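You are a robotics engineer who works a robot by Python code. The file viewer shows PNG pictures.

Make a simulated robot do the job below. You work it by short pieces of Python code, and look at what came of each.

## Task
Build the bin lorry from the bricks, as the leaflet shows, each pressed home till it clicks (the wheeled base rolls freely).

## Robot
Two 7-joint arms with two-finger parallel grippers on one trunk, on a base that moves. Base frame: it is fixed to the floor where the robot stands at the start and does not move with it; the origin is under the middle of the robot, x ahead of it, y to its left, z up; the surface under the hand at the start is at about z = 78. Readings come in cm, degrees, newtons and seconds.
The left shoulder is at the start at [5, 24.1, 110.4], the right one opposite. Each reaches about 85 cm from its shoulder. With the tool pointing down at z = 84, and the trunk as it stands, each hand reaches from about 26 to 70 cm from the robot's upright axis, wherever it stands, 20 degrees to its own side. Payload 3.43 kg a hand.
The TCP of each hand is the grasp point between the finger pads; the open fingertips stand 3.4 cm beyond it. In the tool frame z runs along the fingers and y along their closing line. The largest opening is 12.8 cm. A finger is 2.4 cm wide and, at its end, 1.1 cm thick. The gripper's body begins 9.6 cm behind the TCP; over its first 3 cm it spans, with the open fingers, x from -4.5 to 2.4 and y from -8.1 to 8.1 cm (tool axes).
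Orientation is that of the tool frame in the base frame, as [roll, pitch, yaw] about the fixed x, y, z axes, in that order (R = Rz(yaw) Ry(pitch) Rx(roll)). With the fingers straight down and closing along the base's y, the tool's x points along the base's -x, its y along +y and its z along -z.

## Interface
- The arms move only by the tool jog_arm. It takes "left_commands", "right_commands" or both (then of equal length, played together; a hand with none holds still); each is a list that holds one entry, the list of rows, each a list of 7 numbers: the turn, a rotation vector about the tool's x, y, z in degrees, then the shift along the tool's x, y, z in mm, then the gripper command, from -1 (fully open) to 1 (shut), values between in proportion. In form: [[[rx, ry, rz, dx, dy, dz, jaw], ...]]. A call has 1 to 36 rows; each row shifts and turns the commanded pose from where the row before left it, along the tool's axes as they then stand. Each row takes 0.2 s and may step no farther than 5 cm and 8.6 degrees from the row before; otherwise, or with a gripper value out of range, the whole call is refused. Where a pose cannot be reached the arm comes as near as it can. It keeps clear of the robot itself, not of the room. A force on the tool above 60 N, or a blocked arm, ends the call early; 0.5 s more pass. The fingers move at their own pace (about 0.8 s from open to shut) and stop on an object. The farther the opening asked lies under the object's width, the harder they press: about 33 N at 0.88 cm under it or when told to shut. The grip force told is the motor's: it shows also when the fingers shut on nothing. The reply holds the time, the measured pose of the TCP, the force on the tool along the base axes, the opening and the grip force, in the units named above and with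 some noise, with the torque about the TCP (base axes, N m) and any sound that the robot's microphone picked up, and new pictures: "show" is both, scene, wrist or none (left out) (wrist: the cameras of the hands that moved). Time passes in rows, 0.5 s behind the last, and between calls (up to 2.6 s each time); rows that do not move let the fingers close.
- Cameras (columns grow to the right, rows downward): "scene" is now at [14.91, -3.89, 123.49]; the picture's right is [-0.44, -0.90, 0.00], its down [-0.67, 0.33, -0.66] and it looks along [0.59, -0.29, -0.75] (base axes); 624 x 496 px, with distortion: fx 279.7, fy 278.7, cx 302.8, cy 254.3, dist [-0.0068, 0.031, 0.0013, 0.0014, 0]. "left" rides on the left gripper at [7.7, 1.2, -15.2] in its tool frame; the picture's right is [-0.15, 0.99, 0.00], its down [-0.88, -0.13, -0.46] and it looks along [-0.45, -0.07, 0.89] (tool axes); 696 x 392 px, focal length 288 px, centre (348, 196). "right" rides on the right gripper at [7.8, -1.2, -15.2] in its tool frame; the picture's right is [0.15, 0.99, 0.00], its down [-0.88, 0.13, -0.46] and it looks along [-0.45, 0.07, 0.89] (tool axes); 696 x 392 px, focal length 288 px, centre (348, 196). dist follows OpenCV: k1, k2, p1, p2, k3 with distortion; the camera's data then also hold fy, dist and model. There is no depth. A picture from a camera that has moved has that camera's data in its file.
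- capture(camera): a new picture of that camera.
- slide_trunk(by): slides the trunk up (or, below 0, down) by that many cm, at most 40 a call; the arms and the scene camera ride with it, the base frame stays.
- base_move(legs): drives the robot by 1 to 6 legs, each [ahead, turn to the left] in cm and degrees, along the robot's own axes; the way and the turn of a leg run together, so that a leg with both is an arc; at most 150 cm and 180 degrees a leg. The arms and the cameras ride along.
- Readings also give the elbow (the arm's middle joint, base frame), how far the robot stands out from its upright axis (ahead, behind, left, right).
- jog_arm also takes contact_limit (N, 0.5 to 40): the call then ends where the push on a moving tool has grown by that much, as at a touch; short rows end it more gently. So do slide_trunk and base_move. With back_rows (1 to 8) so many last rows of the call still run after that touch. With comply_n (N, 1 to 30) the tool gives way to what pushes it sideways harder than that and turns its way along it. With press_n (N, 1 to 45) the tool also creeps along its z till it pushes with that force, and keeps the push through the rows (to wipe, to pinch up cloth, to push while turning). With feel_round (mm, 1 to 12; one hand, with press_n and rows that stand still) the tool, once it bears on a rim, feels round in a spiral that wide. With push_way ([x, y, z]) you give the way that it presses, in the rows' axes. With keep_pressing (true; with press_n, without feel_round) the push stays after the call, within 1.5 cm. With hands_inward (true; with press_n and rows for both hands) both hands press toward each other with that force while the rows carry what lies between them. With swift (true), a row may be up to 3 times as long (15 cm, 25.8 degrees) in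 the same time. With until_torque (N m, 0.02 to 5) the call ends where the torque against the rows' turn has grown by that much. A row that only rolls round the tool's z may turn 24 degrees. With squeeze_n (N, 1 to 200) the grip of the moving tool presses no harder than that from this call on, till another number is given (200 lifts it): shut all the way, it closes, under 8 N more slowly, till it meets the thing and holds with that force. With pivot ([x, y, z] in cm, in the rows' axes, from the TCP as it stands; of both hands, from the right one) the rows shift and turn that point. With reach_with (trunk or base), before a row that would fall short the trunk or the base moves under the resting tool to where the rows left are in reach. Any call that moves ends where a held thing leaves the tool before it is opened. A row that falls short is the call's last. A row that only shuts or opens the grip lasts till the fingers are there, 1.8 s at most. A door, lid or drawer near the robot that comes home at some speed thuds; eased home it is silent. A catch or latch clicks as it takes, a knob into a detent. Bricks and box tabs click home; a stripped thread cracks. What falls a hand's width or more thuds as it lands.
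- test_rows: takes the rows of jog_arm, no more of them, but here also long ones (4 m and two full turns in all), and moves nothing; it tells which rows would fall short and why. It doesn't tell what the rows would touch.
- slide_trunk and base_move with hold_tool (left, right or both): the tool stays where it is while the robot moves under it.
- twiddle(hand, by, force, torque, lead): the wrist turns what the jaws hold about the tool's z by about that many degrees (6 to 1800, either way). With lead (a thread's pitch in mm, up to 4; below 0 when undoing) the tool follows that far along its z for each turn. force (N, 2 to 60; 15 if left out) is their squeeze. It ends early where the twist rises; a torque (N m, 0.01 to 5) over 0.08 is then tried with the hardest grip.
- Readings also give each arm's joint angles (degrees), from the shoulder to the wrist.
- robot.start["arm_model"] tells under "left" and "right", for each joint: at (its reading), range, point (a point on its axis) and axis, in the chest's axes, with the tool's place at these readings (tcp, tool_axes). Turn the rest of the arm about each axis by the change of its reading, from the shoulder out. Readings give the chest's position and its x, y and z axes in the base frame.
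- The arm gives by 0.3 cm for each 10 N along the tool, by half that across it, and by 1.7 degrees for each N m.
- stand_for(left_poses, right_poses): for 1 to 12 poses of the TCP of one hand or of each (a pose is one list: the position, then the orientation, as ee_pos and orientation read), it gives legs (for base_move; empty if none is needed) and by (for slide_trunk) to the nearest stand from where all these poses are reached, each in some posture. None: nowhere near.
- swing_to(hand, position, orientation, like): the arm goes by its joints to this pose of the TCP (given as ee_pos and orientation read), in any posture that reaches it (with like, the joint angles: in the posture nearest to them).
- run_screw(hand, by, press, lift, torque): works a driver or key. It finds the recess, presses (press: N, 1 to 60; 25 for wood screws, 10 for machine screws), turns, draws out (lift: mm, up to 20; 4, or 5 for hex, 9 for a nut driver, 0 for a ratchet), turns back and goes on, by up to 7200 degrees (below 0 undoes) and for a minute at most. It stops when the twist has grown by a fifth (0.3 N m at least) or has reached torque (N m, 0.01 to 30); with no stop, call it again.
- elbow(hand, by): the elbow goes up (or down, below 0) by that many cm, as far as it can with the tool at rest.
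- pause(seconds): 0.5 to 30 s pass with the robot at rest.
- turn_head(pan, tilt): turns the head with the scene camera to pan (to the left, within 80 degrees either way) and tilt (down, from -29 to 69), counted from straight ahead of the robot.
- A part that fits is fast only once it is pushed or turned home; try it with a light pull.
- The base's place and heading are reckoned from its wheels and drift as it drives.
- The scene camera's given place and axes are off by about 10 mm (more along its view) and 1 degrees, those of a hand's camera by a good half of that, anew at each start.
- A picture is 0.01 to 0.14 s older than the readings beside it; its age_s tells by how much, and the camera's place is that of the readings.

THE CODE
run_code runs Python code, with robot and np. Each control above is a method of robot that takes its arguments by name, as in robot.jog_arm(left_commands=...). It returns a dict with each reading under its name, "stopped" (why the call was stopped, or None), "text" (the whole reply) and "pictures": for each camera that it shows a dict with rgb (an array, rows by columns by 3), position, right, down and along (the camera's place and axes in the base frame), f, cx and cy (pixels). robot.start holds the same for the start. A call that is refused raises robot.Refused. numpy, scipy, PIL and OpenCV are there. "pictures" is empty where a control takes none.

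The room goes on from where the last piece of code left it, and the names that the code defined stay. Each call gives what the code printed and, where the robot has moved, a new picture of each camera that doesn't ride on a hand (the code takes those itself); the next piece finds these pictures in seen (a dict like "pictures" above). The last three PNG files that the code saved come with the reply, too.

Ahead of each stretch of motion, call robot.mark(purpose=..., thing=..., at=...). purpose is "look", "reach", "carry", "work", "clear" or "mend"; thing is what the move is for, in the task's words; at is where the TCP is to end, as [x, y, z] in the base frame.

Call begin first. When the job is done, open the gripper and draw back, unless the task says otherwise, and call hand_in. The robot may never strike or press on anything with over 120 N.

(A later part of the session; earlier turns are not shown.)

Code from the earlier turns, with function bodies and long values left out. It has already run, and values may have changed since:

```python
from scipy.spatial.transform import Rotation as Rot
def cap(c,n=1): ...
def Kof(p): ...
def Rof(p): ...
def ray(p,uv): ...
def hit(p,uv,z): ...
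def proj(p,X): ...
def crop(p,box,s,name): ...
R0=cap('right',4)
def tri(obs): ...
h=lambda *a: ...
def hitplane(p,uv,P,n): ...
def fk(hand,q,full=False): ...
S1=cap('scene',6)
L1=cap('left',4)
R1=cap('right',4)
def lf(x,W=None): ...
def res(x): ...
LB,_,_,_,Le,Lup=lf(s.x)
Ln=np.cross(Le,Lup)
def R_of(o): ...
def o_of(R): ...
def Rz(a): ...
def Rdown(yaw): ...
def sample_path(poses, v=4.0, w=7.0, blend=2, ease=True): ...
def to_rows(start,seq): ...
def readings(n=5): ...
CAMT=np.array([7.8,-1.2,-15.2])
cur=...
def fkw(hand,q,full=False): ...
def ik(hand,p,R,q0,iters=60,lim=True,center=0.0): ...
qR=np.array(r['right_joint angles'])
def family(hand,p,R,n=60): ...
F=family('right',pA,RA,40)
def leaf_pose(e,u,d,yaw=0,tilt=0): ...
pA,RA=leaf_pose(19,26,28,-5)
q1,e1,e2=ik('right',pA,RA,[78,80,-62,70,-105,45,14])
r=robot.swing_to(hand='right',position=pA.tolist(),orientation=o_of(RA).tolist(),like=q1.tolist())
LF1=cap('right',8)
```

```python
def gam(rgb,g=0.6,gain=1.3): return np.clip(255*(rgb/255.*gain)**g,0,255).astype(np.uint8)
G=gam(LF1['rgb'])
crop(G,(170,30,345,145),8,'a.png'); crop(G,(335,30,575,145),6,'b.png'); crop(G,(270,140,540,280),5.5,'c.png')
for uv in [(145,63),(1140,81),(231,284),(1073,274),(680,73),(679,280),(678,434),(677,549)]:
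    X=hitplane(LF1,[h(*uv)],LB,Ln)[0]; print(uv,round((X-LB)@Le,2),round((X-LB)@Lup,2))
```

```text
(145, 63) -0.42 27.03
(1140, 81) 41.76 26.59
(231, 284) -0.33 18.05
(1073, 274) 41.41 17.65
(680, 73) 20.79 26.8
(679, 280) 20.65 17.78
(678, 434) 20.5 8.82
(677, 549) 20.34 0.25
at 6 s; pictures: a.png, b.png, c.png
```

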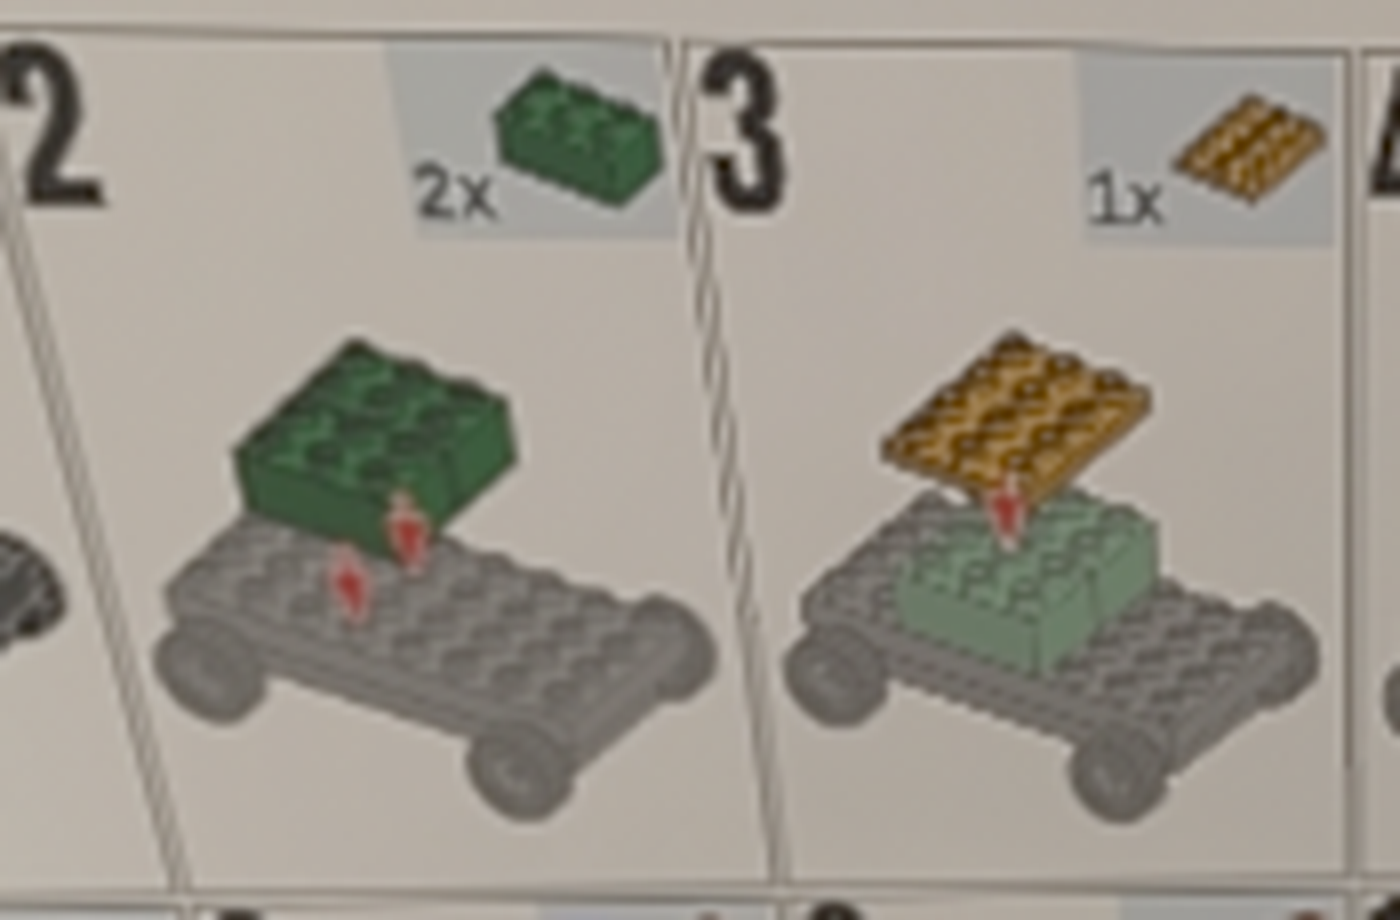

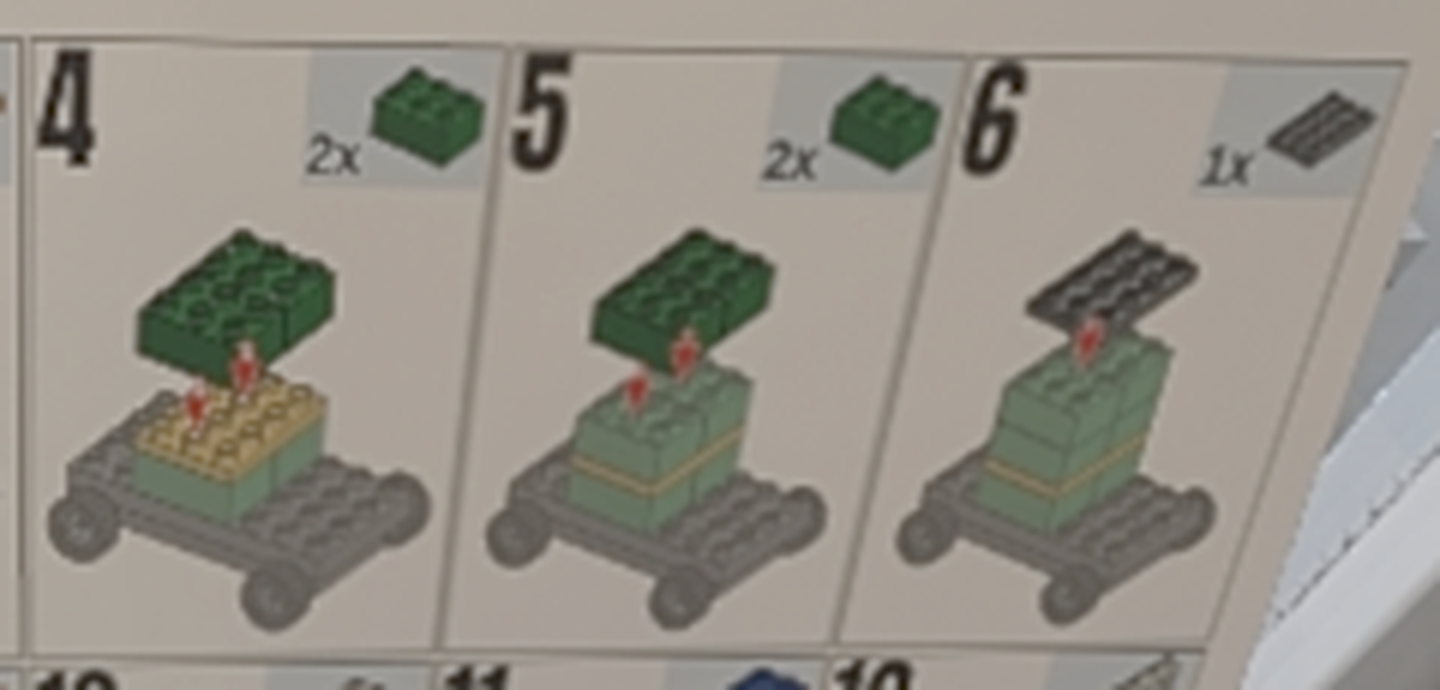

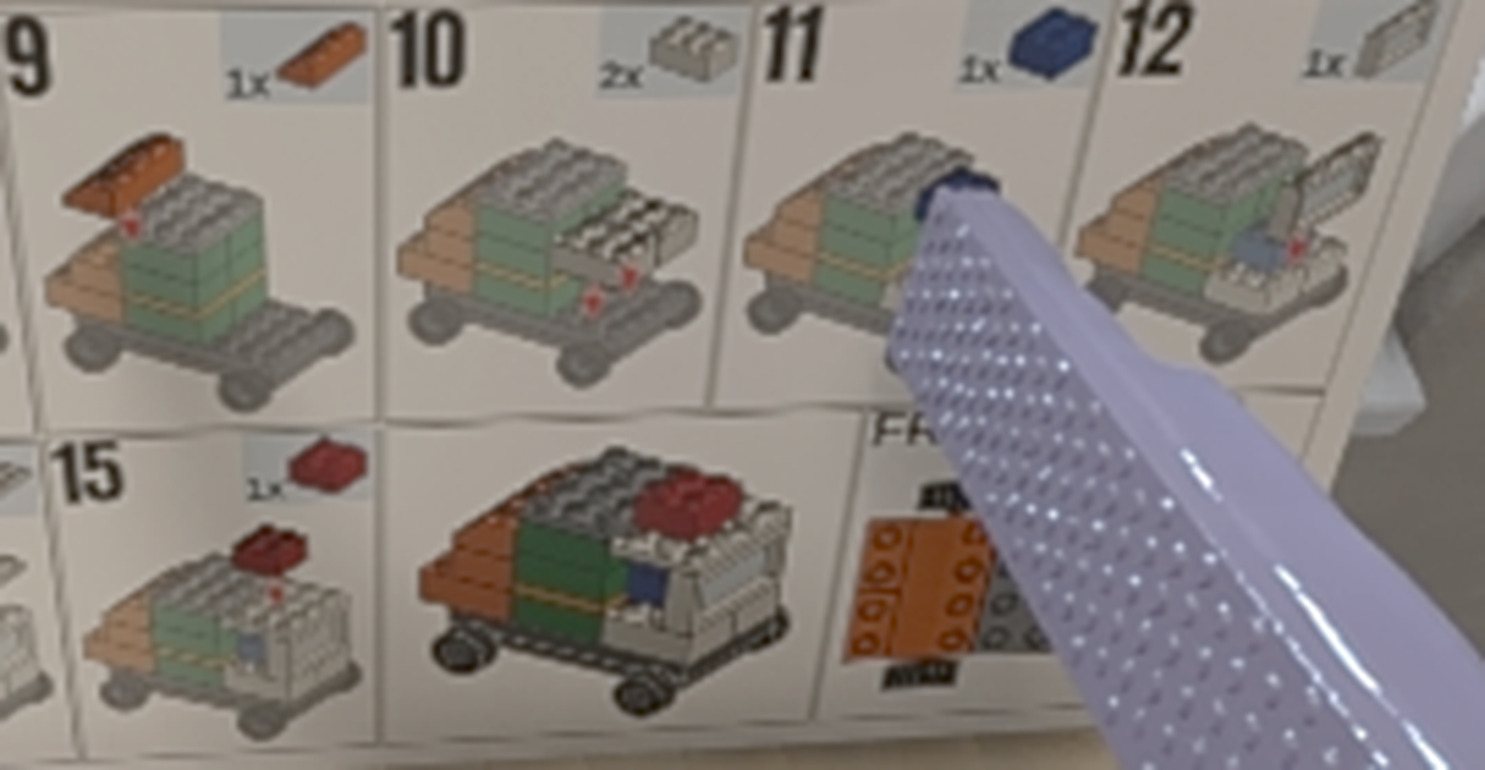

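```python
cur['right']=(pA,RA,-1)
LOG=[]
def go(hand,wps,v=4.0,w=7.0,blend=2,check=True,hold=0,**kw):
    global r
    seq=sample_path([cur[hand]]+wps,v,w,blend)
    seq+= [seq[-1]]*hold
    rows=to_rows(cur[hand],seq)
    if check:
        t=robot.test_rows(**{hand+'_commands':[rows]})
        if 'short' in t['text']: print('TEST:',t['text']); return None
    r=robot.jog_arm(**{hand+'_commands':[rows]},**kw); LOG.append(r)
    cur[hand]=seq[-1]
    p=np.array(r[hand+'_ee_pos']);R=R_of(r[hand+'_orientation'])
    with np.printoptions(precision=2):
        print('rows',len(rows),'t',r['clock'],'stopped',r['stopped'],'pos',p,'err',p-seq[-1][0],np.degrees(Rot.from_matrix(R@seq[-1][1].T).as_rotvec()),'F',r[hand+'_force'],'w',r[hand+'_gripper_width'],r[hand+'_grasp_force'],'q',r[hand+'_joint angles'])
    return r
p2,R2=leaf_pose(20,17.3,23.5,-5)
robot.mark(purpose='look',thing='leaflet',at=p2.tolist())
go('right',[(p2,R2,-1)],v=3)
LF2=cap('right',8)
G=gam(LF2['rgb'])
crop(G,(0,0,696,392),2,'a.png');crop(G,(40,10,340,150),5,'b.png');crop(G,(335,10,630,150),5,'c.png')
```

```text
rows 6 t 7.3 stopped None pos [ 79.48 -66.07  90.48] err [ 0.07 -0.   -0.16] [-0.06  0.31  0.2 ] F [-0.3, -0.1, -0.6] w 12.8 0.1 q [54.4, 79.4, -60.2, 66.1, -96.8, 25.0, 9.0]
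at 7 s; pictures: scene, a.png, b.png, c.png
```

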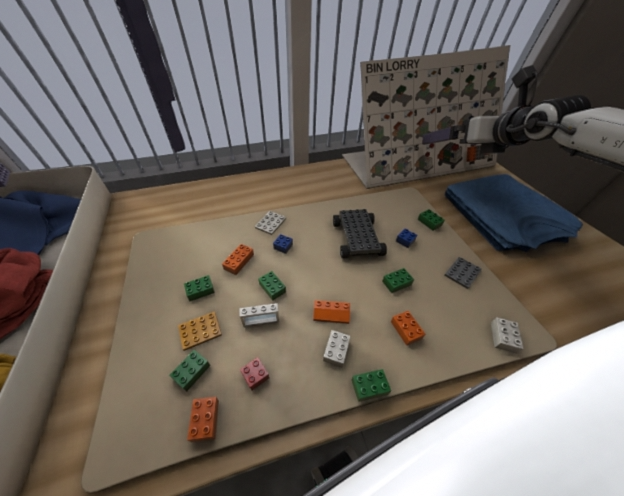

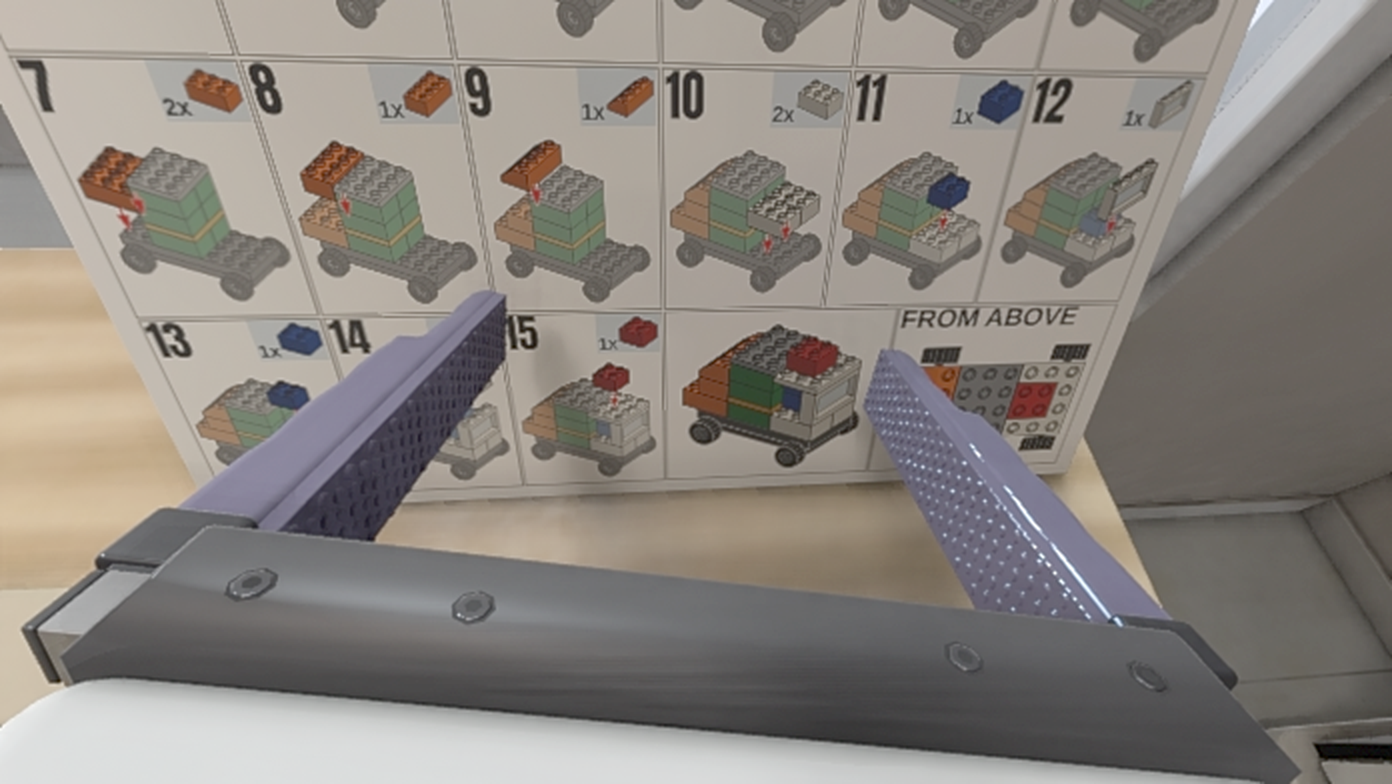

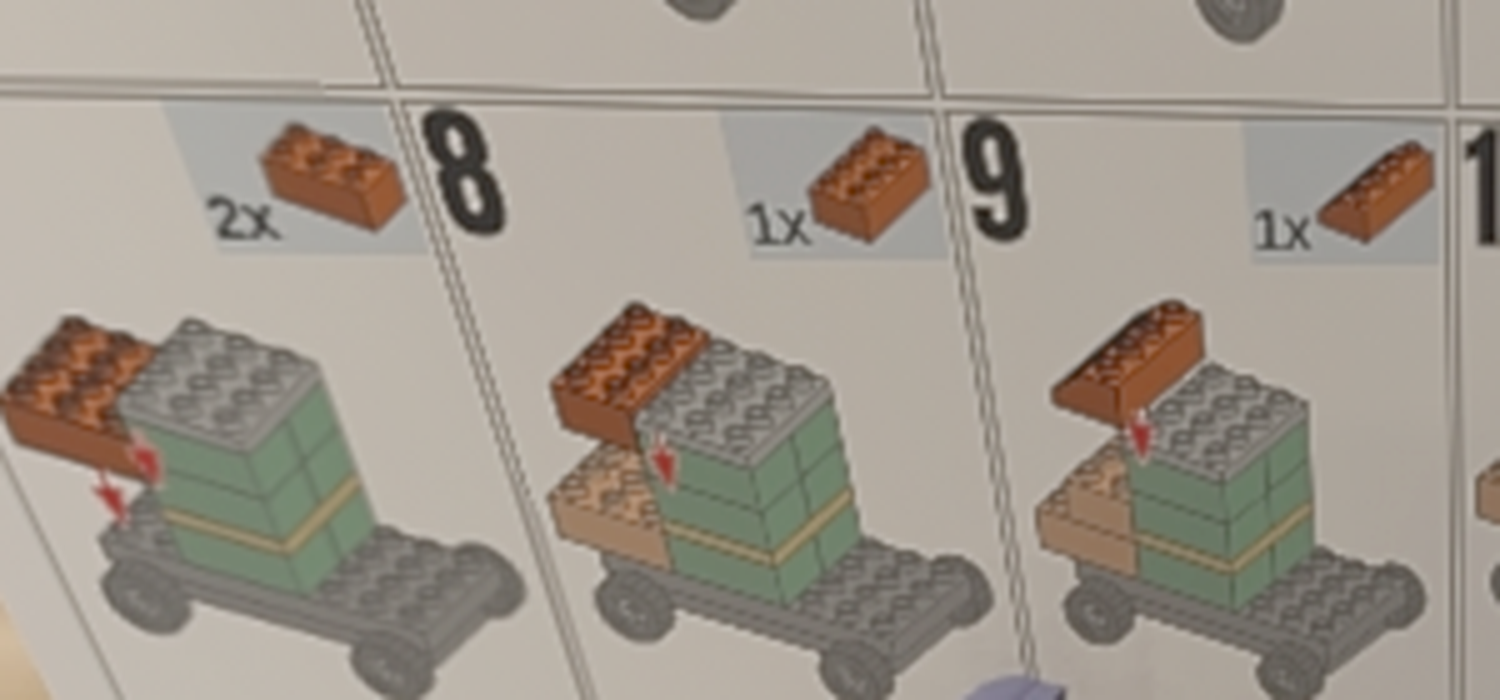

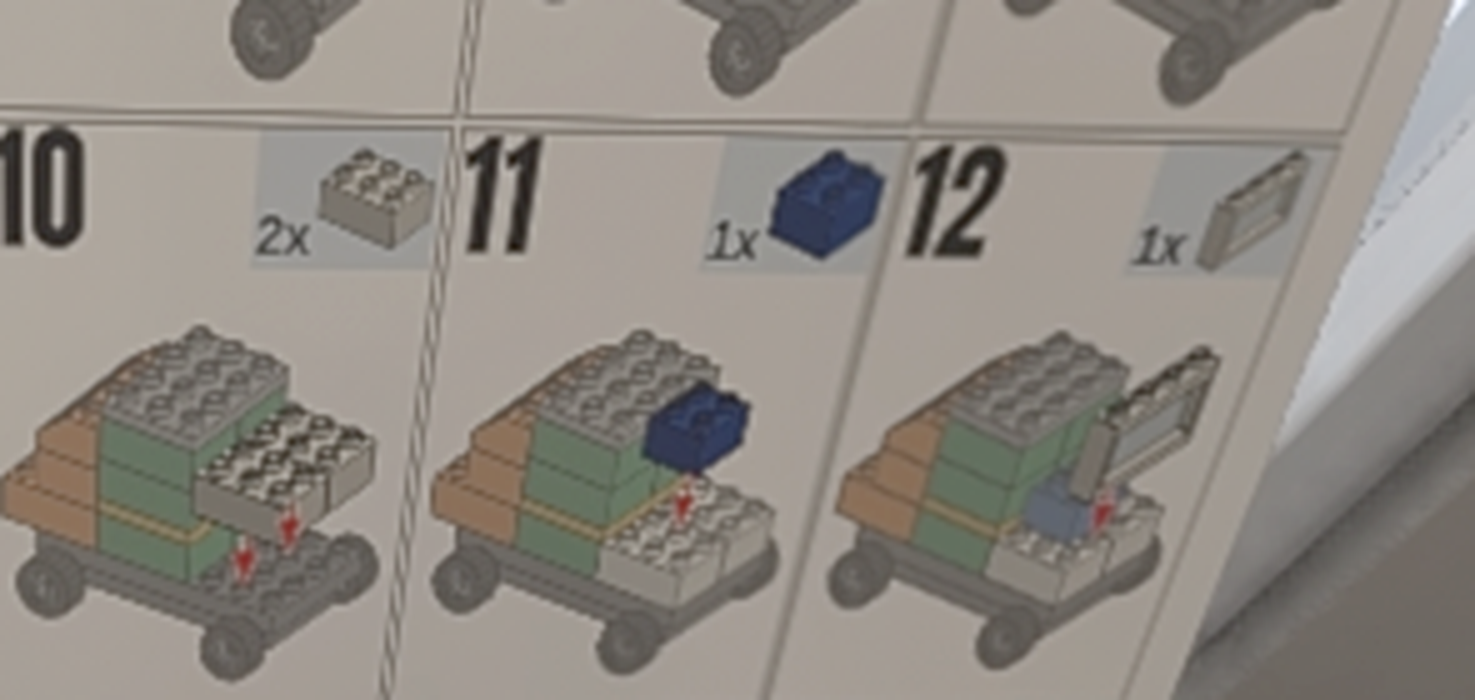

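```python
crop(G,(330,150,560,240),6.5,'a.png');crop(G,(410,60,600,150),8,'b.png')
G1=gam(LF1['rgb']); crop(G1,(180,215,345,285),9,'c.png')
```

```text
at 7 s; pictures: a.png, b.png, c.png
```

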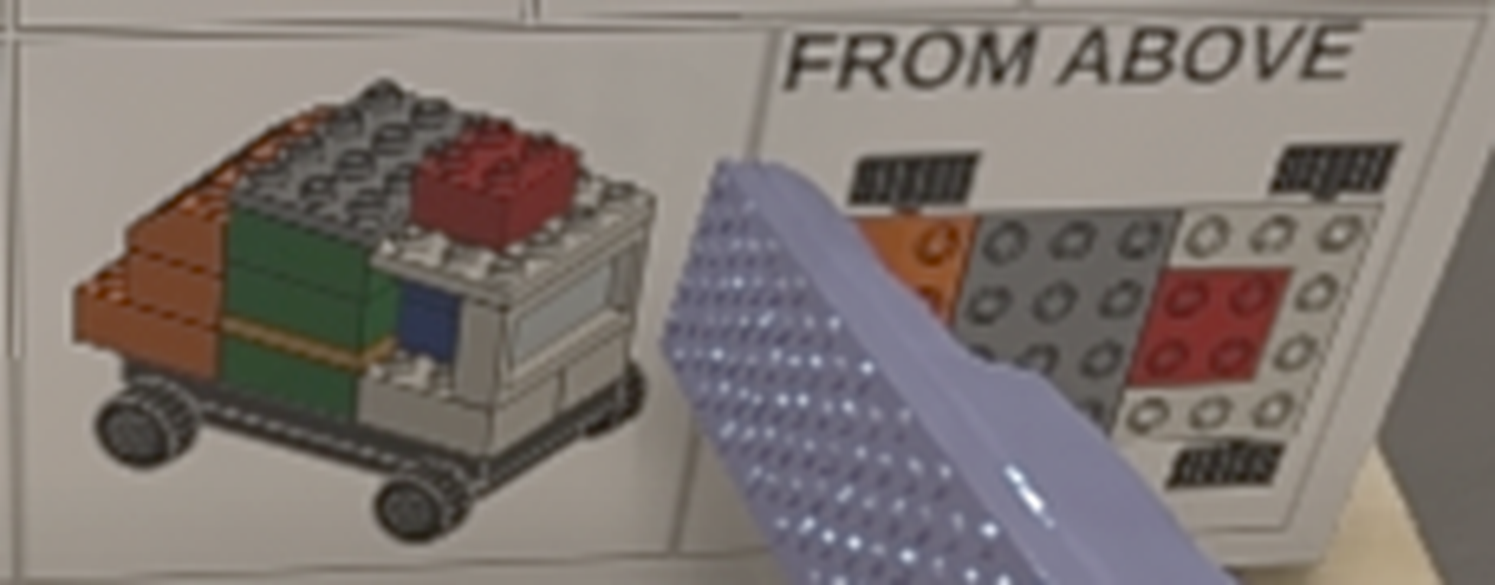

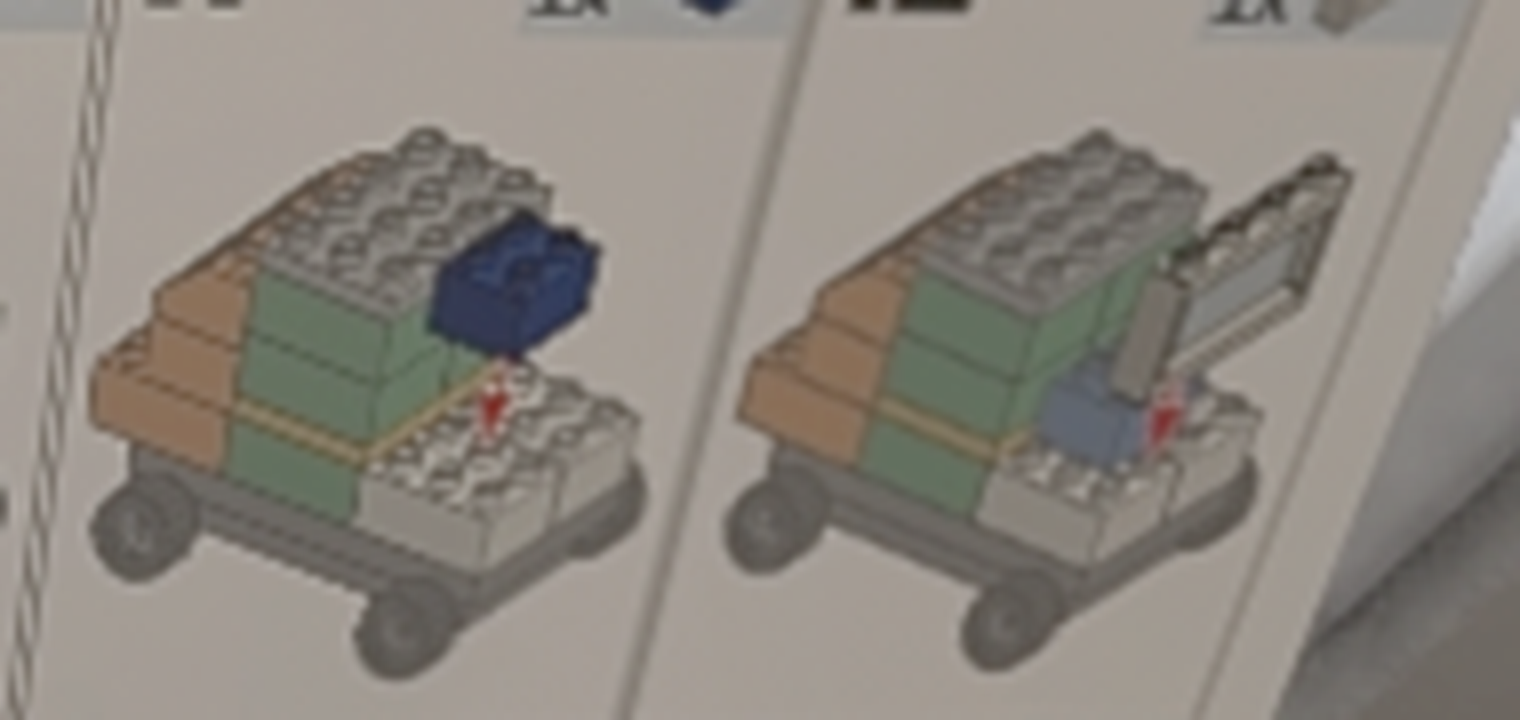

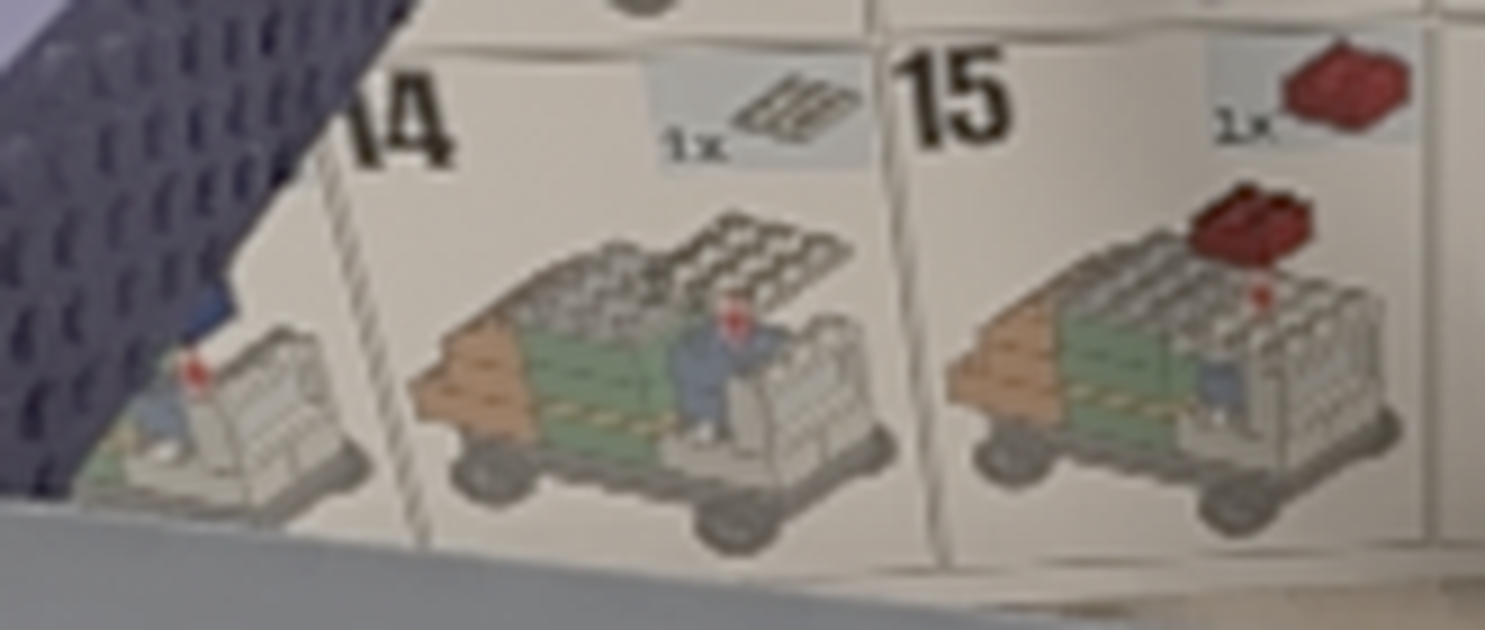

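```python
def T(rows): return robot.test_rows(right_commands=[rows])['text'][:230]
n=12
print(T([[0,8,0,0,0,45,-1]]*n))
print('shift first',T([[0,0,0,0,0,45,-1],[0,8,0,0,0,0,-1]]*n))
print('turn first',T([[0,8,0,0,0,0,-1],[0,0,0,0,0,45,-1]]*n))
crop(R1,(180,0,500,160),4.5,'a.png'); crop(R1,(180,130,500,290),4.5,'b.png'); crop(R1,(410,80,640,270),6,'c.png')
```

```text
right hand would fall short: row 3, 4, 5, 6, 7, 8, 9, 10, 11, 12 (row 3: the arm is stretched; short by 2.9 cm and 5.0 degrees; no clear posture reaches the last pose from here; with reach_with the robot looks for a place from whi
shift first right hand would fall short: row 5, 6, 7, 8, 9, 10, 11, 12, 13, 14, 15, 16, 17, 18, 19, 20, 21, 22, 23, 24 (row 5: the arm is stretched; short by 3.0 cm and 0.0 degrees; no clear posture reaches the last pose from here; with reach
turn first right hand would fall short: row 6, 7, 8, 9, 10, 11, 12, 13, 14, 15, 16, 17, 18, 19, 20, 21, 22, 23, 24 (row 6: the arm is stretched; short by 3.4 cm and 0.0 degrees; no clear posture reaches the last pose from here; with reach_wi
at 7 s; pictures: scene, a.png, b.png, c.png
```

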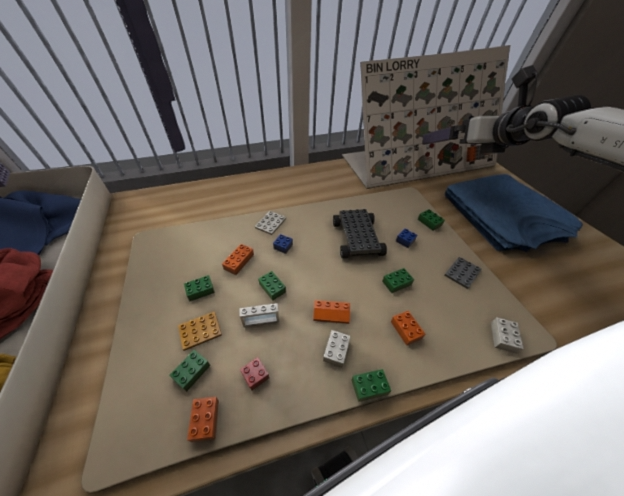

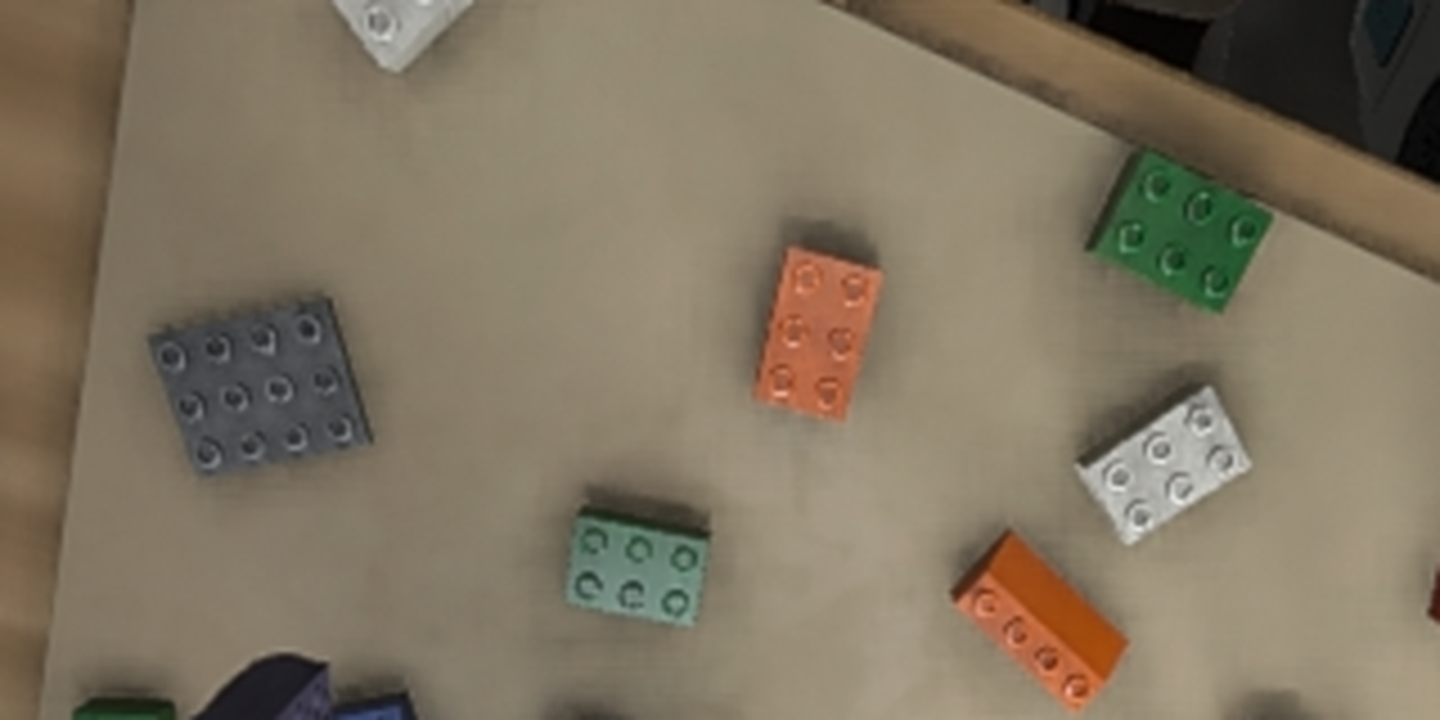

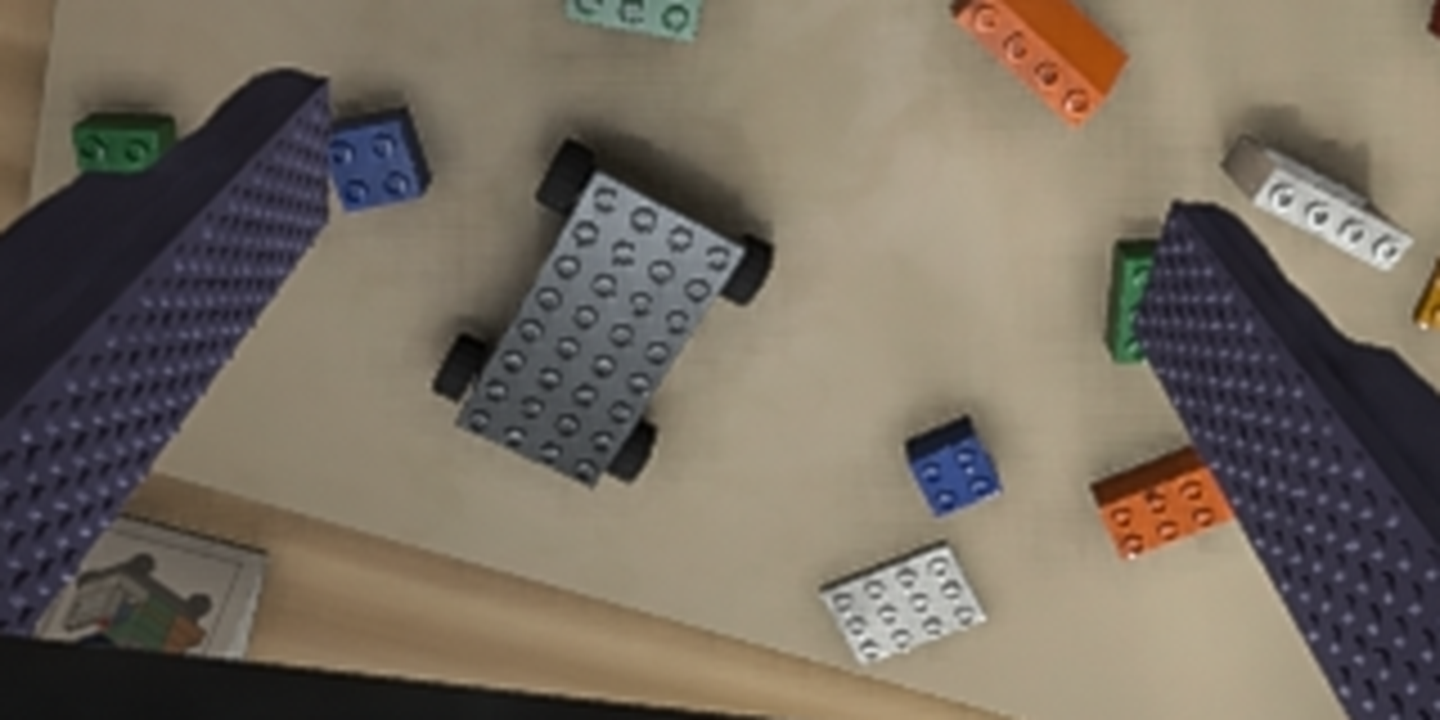

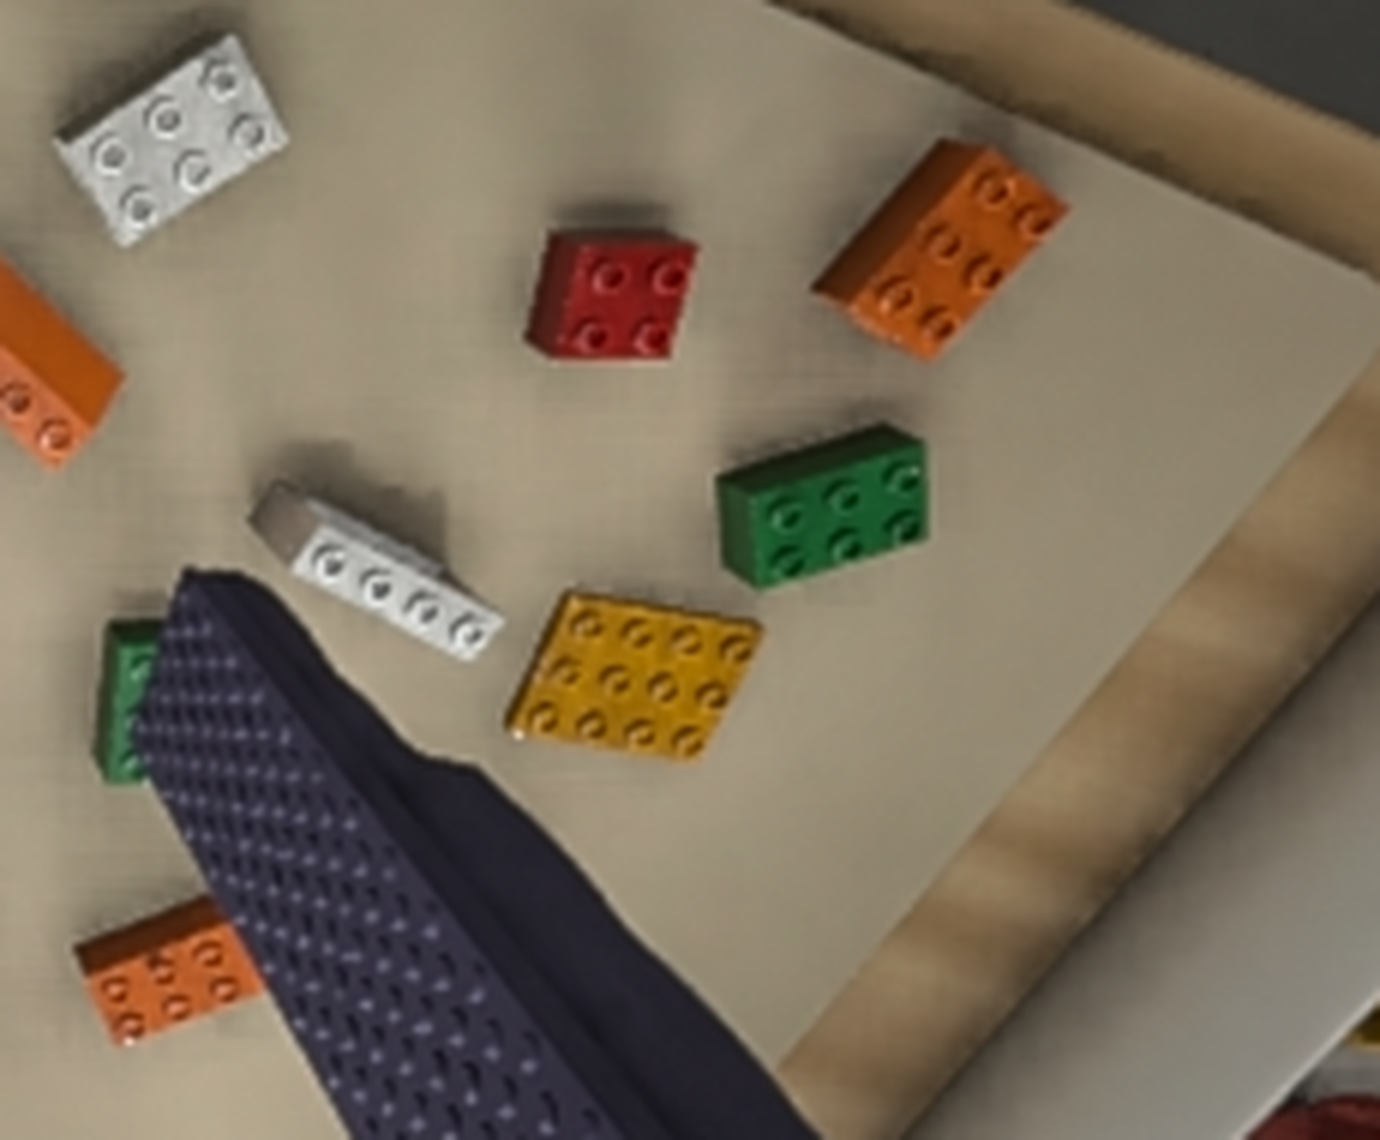

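```python
A=lambda *p:np.array(p)/4.5+[180,0]-0.5
B=lambda *p:np.array(p)/4.5+[180,130]-0.5
C=lambda *p:np.array(p)/6+[410,80]-0.5
H2=lambda *p:np.array(p)/2-0.5
cor={'gplate':(R1,A((150,337),(325,298),(367,442),(200,476)),0.5),
'orangeA':(R1,A((790,250),(883,272),(847,421),(755,398)),1.92),
'greenA':(R1,A((1150,152),(1273,215),(1222,312),(1100,255)),1.92),
'whiteB':(R1,A((1080,468),(1213,388),(1252,466),(1128,545)),1.92),
'greenB':(R1,A((577,520),(708,538),(695,625),(566,605)),1.92),
'base':(R1,B((600,172),(745,243),(597,485),(457,422)),3),
'blueB':(R1,B((912,458),(975,435),(1001,495),(940,517)),1.92),
'wplate':(R1,B((824,591),(948,545),(987,619),(864,664)),0.5),
'red':(R1,C((580,243),(698,245),(672,358),(552,360)),1.92),
'orangeB':(R1,C((988,145),(1070,207),(933,360),(850,303)),1.92),
'greenE':(R1,C((750,495),(927,447),(930,535),(758,590)),1.92),
'yellow':(R1,C((570,595),(764,625),(703,760),(513,735)),0.5),
'window':(R1,C((318,525),(505,620),(472,660),(295,565)),3.84),
'greenC':(S1,H2((837,429),(858,417),(888,436),(867,449)),1.92),
'blueA':(S1,H2((794,469),(812,456),(834,466),(817,481)),1.92),
'greenD':(L1,H2((475,219),(508,208),(531,264),(499,275)),1.92),
'greenF':(L1,H2((641,271),(697,265),(700,302),(644,308)),1.92),
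'orange4':(L1,H2((541,349),(590,303),(614,327),(566,374)),1.92),
'whiteA':(R0,H2((516,269),(556,232),(584,260),(545,297)),1.92),
'slope':(R1,A((957,601),(1012,533),(1127,645),(1078,712)),1.92),
}
np.set_printoptions(precision=2,suppress=True,linewidth=160)
for k,(p,uv,hh) in cor.items():
    X=hit(p,uv,78.6+hh); ed=np.roll(X,-1,0)-X; l=np.linalg.norm(ed,axis=1)
    a=ed[0]-ed[2] if l[0]+l[2]>l[1]+l[3] else ed[1]-ed[3]
    print(k,X.mean(0),l,'yaw %.1f'%((np.degrees(np.arctan2(a[1],a[0]))+90)%180-90))
```

```text
gplate [ 50.82 -46.39  79.1 ] [6.3  4.72 6.26 4.68] yaw -67.9
orangeA [ 45.31 -27.74  80.52] [3.1  4.72 3.23 4.65] yaw -2.2
greenA [ 40.05 -16.77  80.52] [4.53 3.07 4.56 3.15] yaw 78.8
whiteB [ 47.07 -14.94  80.52] [4.95 3.09 4.8  3.33] yaw -45.7
greenB [ 54.23 -32.5   80.52] [4.66 3.2  4.74 3.1 ] yaw -87.3
base [ 68.12 -31.88  81.6 ] [ 6.18 12.99  6.46 12.88] yaw -18.8
blueB [ 72.59 -15.61  80.52] [2.88 3.41 2.86 3.43] yaw 35.2
wplate [ 81.12 -15.63  79.1 ] [6.27 4.89 6.41 4.96] yaw -53.1
red [48.68 -1.61 80.52] [3.17 3.09 3.3  3.19] yaw -78.8
orangeB [45.78  6.62 80.52] [3.17 4.69 3.21 4.72] yaw -17.3
greenE [53.28  7.29 80.52] [4.8  2.84 4.79 3.16] yaw -59.6
yellow [59.79  4.95 79.1 ] [6.27 4.75 6.33 4.86] yaw -87.6
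window [57.33 -5.35 82.44] [6.51 1.42 6.34 1.27] yaw 74.1
greenC [ 65.91 -49.7   80.52] [3.79 4.2  3.8  4.22] yaw 11.8
blueA [ 63.31 -40.95  80.52] [3.21 2.57 3.34 2.75] yaw -71.6
greenD [ 62.1  -10.96  80.52] [2.97 4.77 3.03 4.84] yaw 9.6
greenF [67.26  2.5  80.52] [4.82 3.29 4.97 3.31] yaw -89.3
orange4 [71.25 -6.46 80.52] [6.53 2.98 6.68 3.23] yaw -52.4
whiteA [ 37.49 -42.02  80.52] [4.68 3.02 4.72 3.17] yaw -41.2
slope [ 53.22 -17.53  80.52] [3.02 6.16 3.01 6.47] yaw 59.9
at 7 s; pictures: none, as the robot has not moved
```

```python
def jw(w): return 1-w/6.4
wp=[(np.array([65.7,-50.5,92.0]),Rdown(-80),jw(7.0))]
seq=sample_path([cur['right']]+wp)
for p,R,j in seq[::2]:
    hw=6.4*(1-j)/2+1.2
    pts=[p+R@[sx,sy,3.4] for sx in(-1.2,1.2) for sy in (-hw,hw)]+[p+R@[sx,sy,-9.6] for sx in(-4.5,2.4) for sy in (-8.1,8.1)]+[p+R@[11,-1.2,-15]]
    pts=np.array(pts); print('leaf %.1f z %.1f'%(((pts-LB)@Ln).min(),pts[:,2].min()),end='; ')
robot.mark(purpose='reach',thing='green brick (step 2, first)',at=[65.7,-50.5,82.6])
go('right',wp,hold=1)
V=[]
V.append(cap('right',6)); crop(V[-1],(0,0,696,392),2,'a.png'); crop(V[-1],(270,70,430,190),8,'b.png')
```

```text
leaf 4.6 z 87.3; leaf 6.2 z 87.6; leaf 6.8 z 87.0; leaf 7.6 z 86.6; leaf 8.5 z 86.4; leaf 9.6 z 86.4; leaf 10.9 z 86.6; leaf 12.4 z 87.0; leaf 14.0 z 87.6; leaf 15.6 z 88.3; leaf 16.5 z 88.6; rows 22 t 11.8 stopped None pos [ 65.67 -50.4   91.94] err [-0.03  0.1  -0.06] [-0.02  0.1  -0.1 ] F [-0.8, 0.2, -0.5] w 6.96 0.1 q [74.0, 70.3, -58.4, 76.1, -99.5, 104.6, -94.2]
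at 12 s; pictures: scene, a.png, b.png
```

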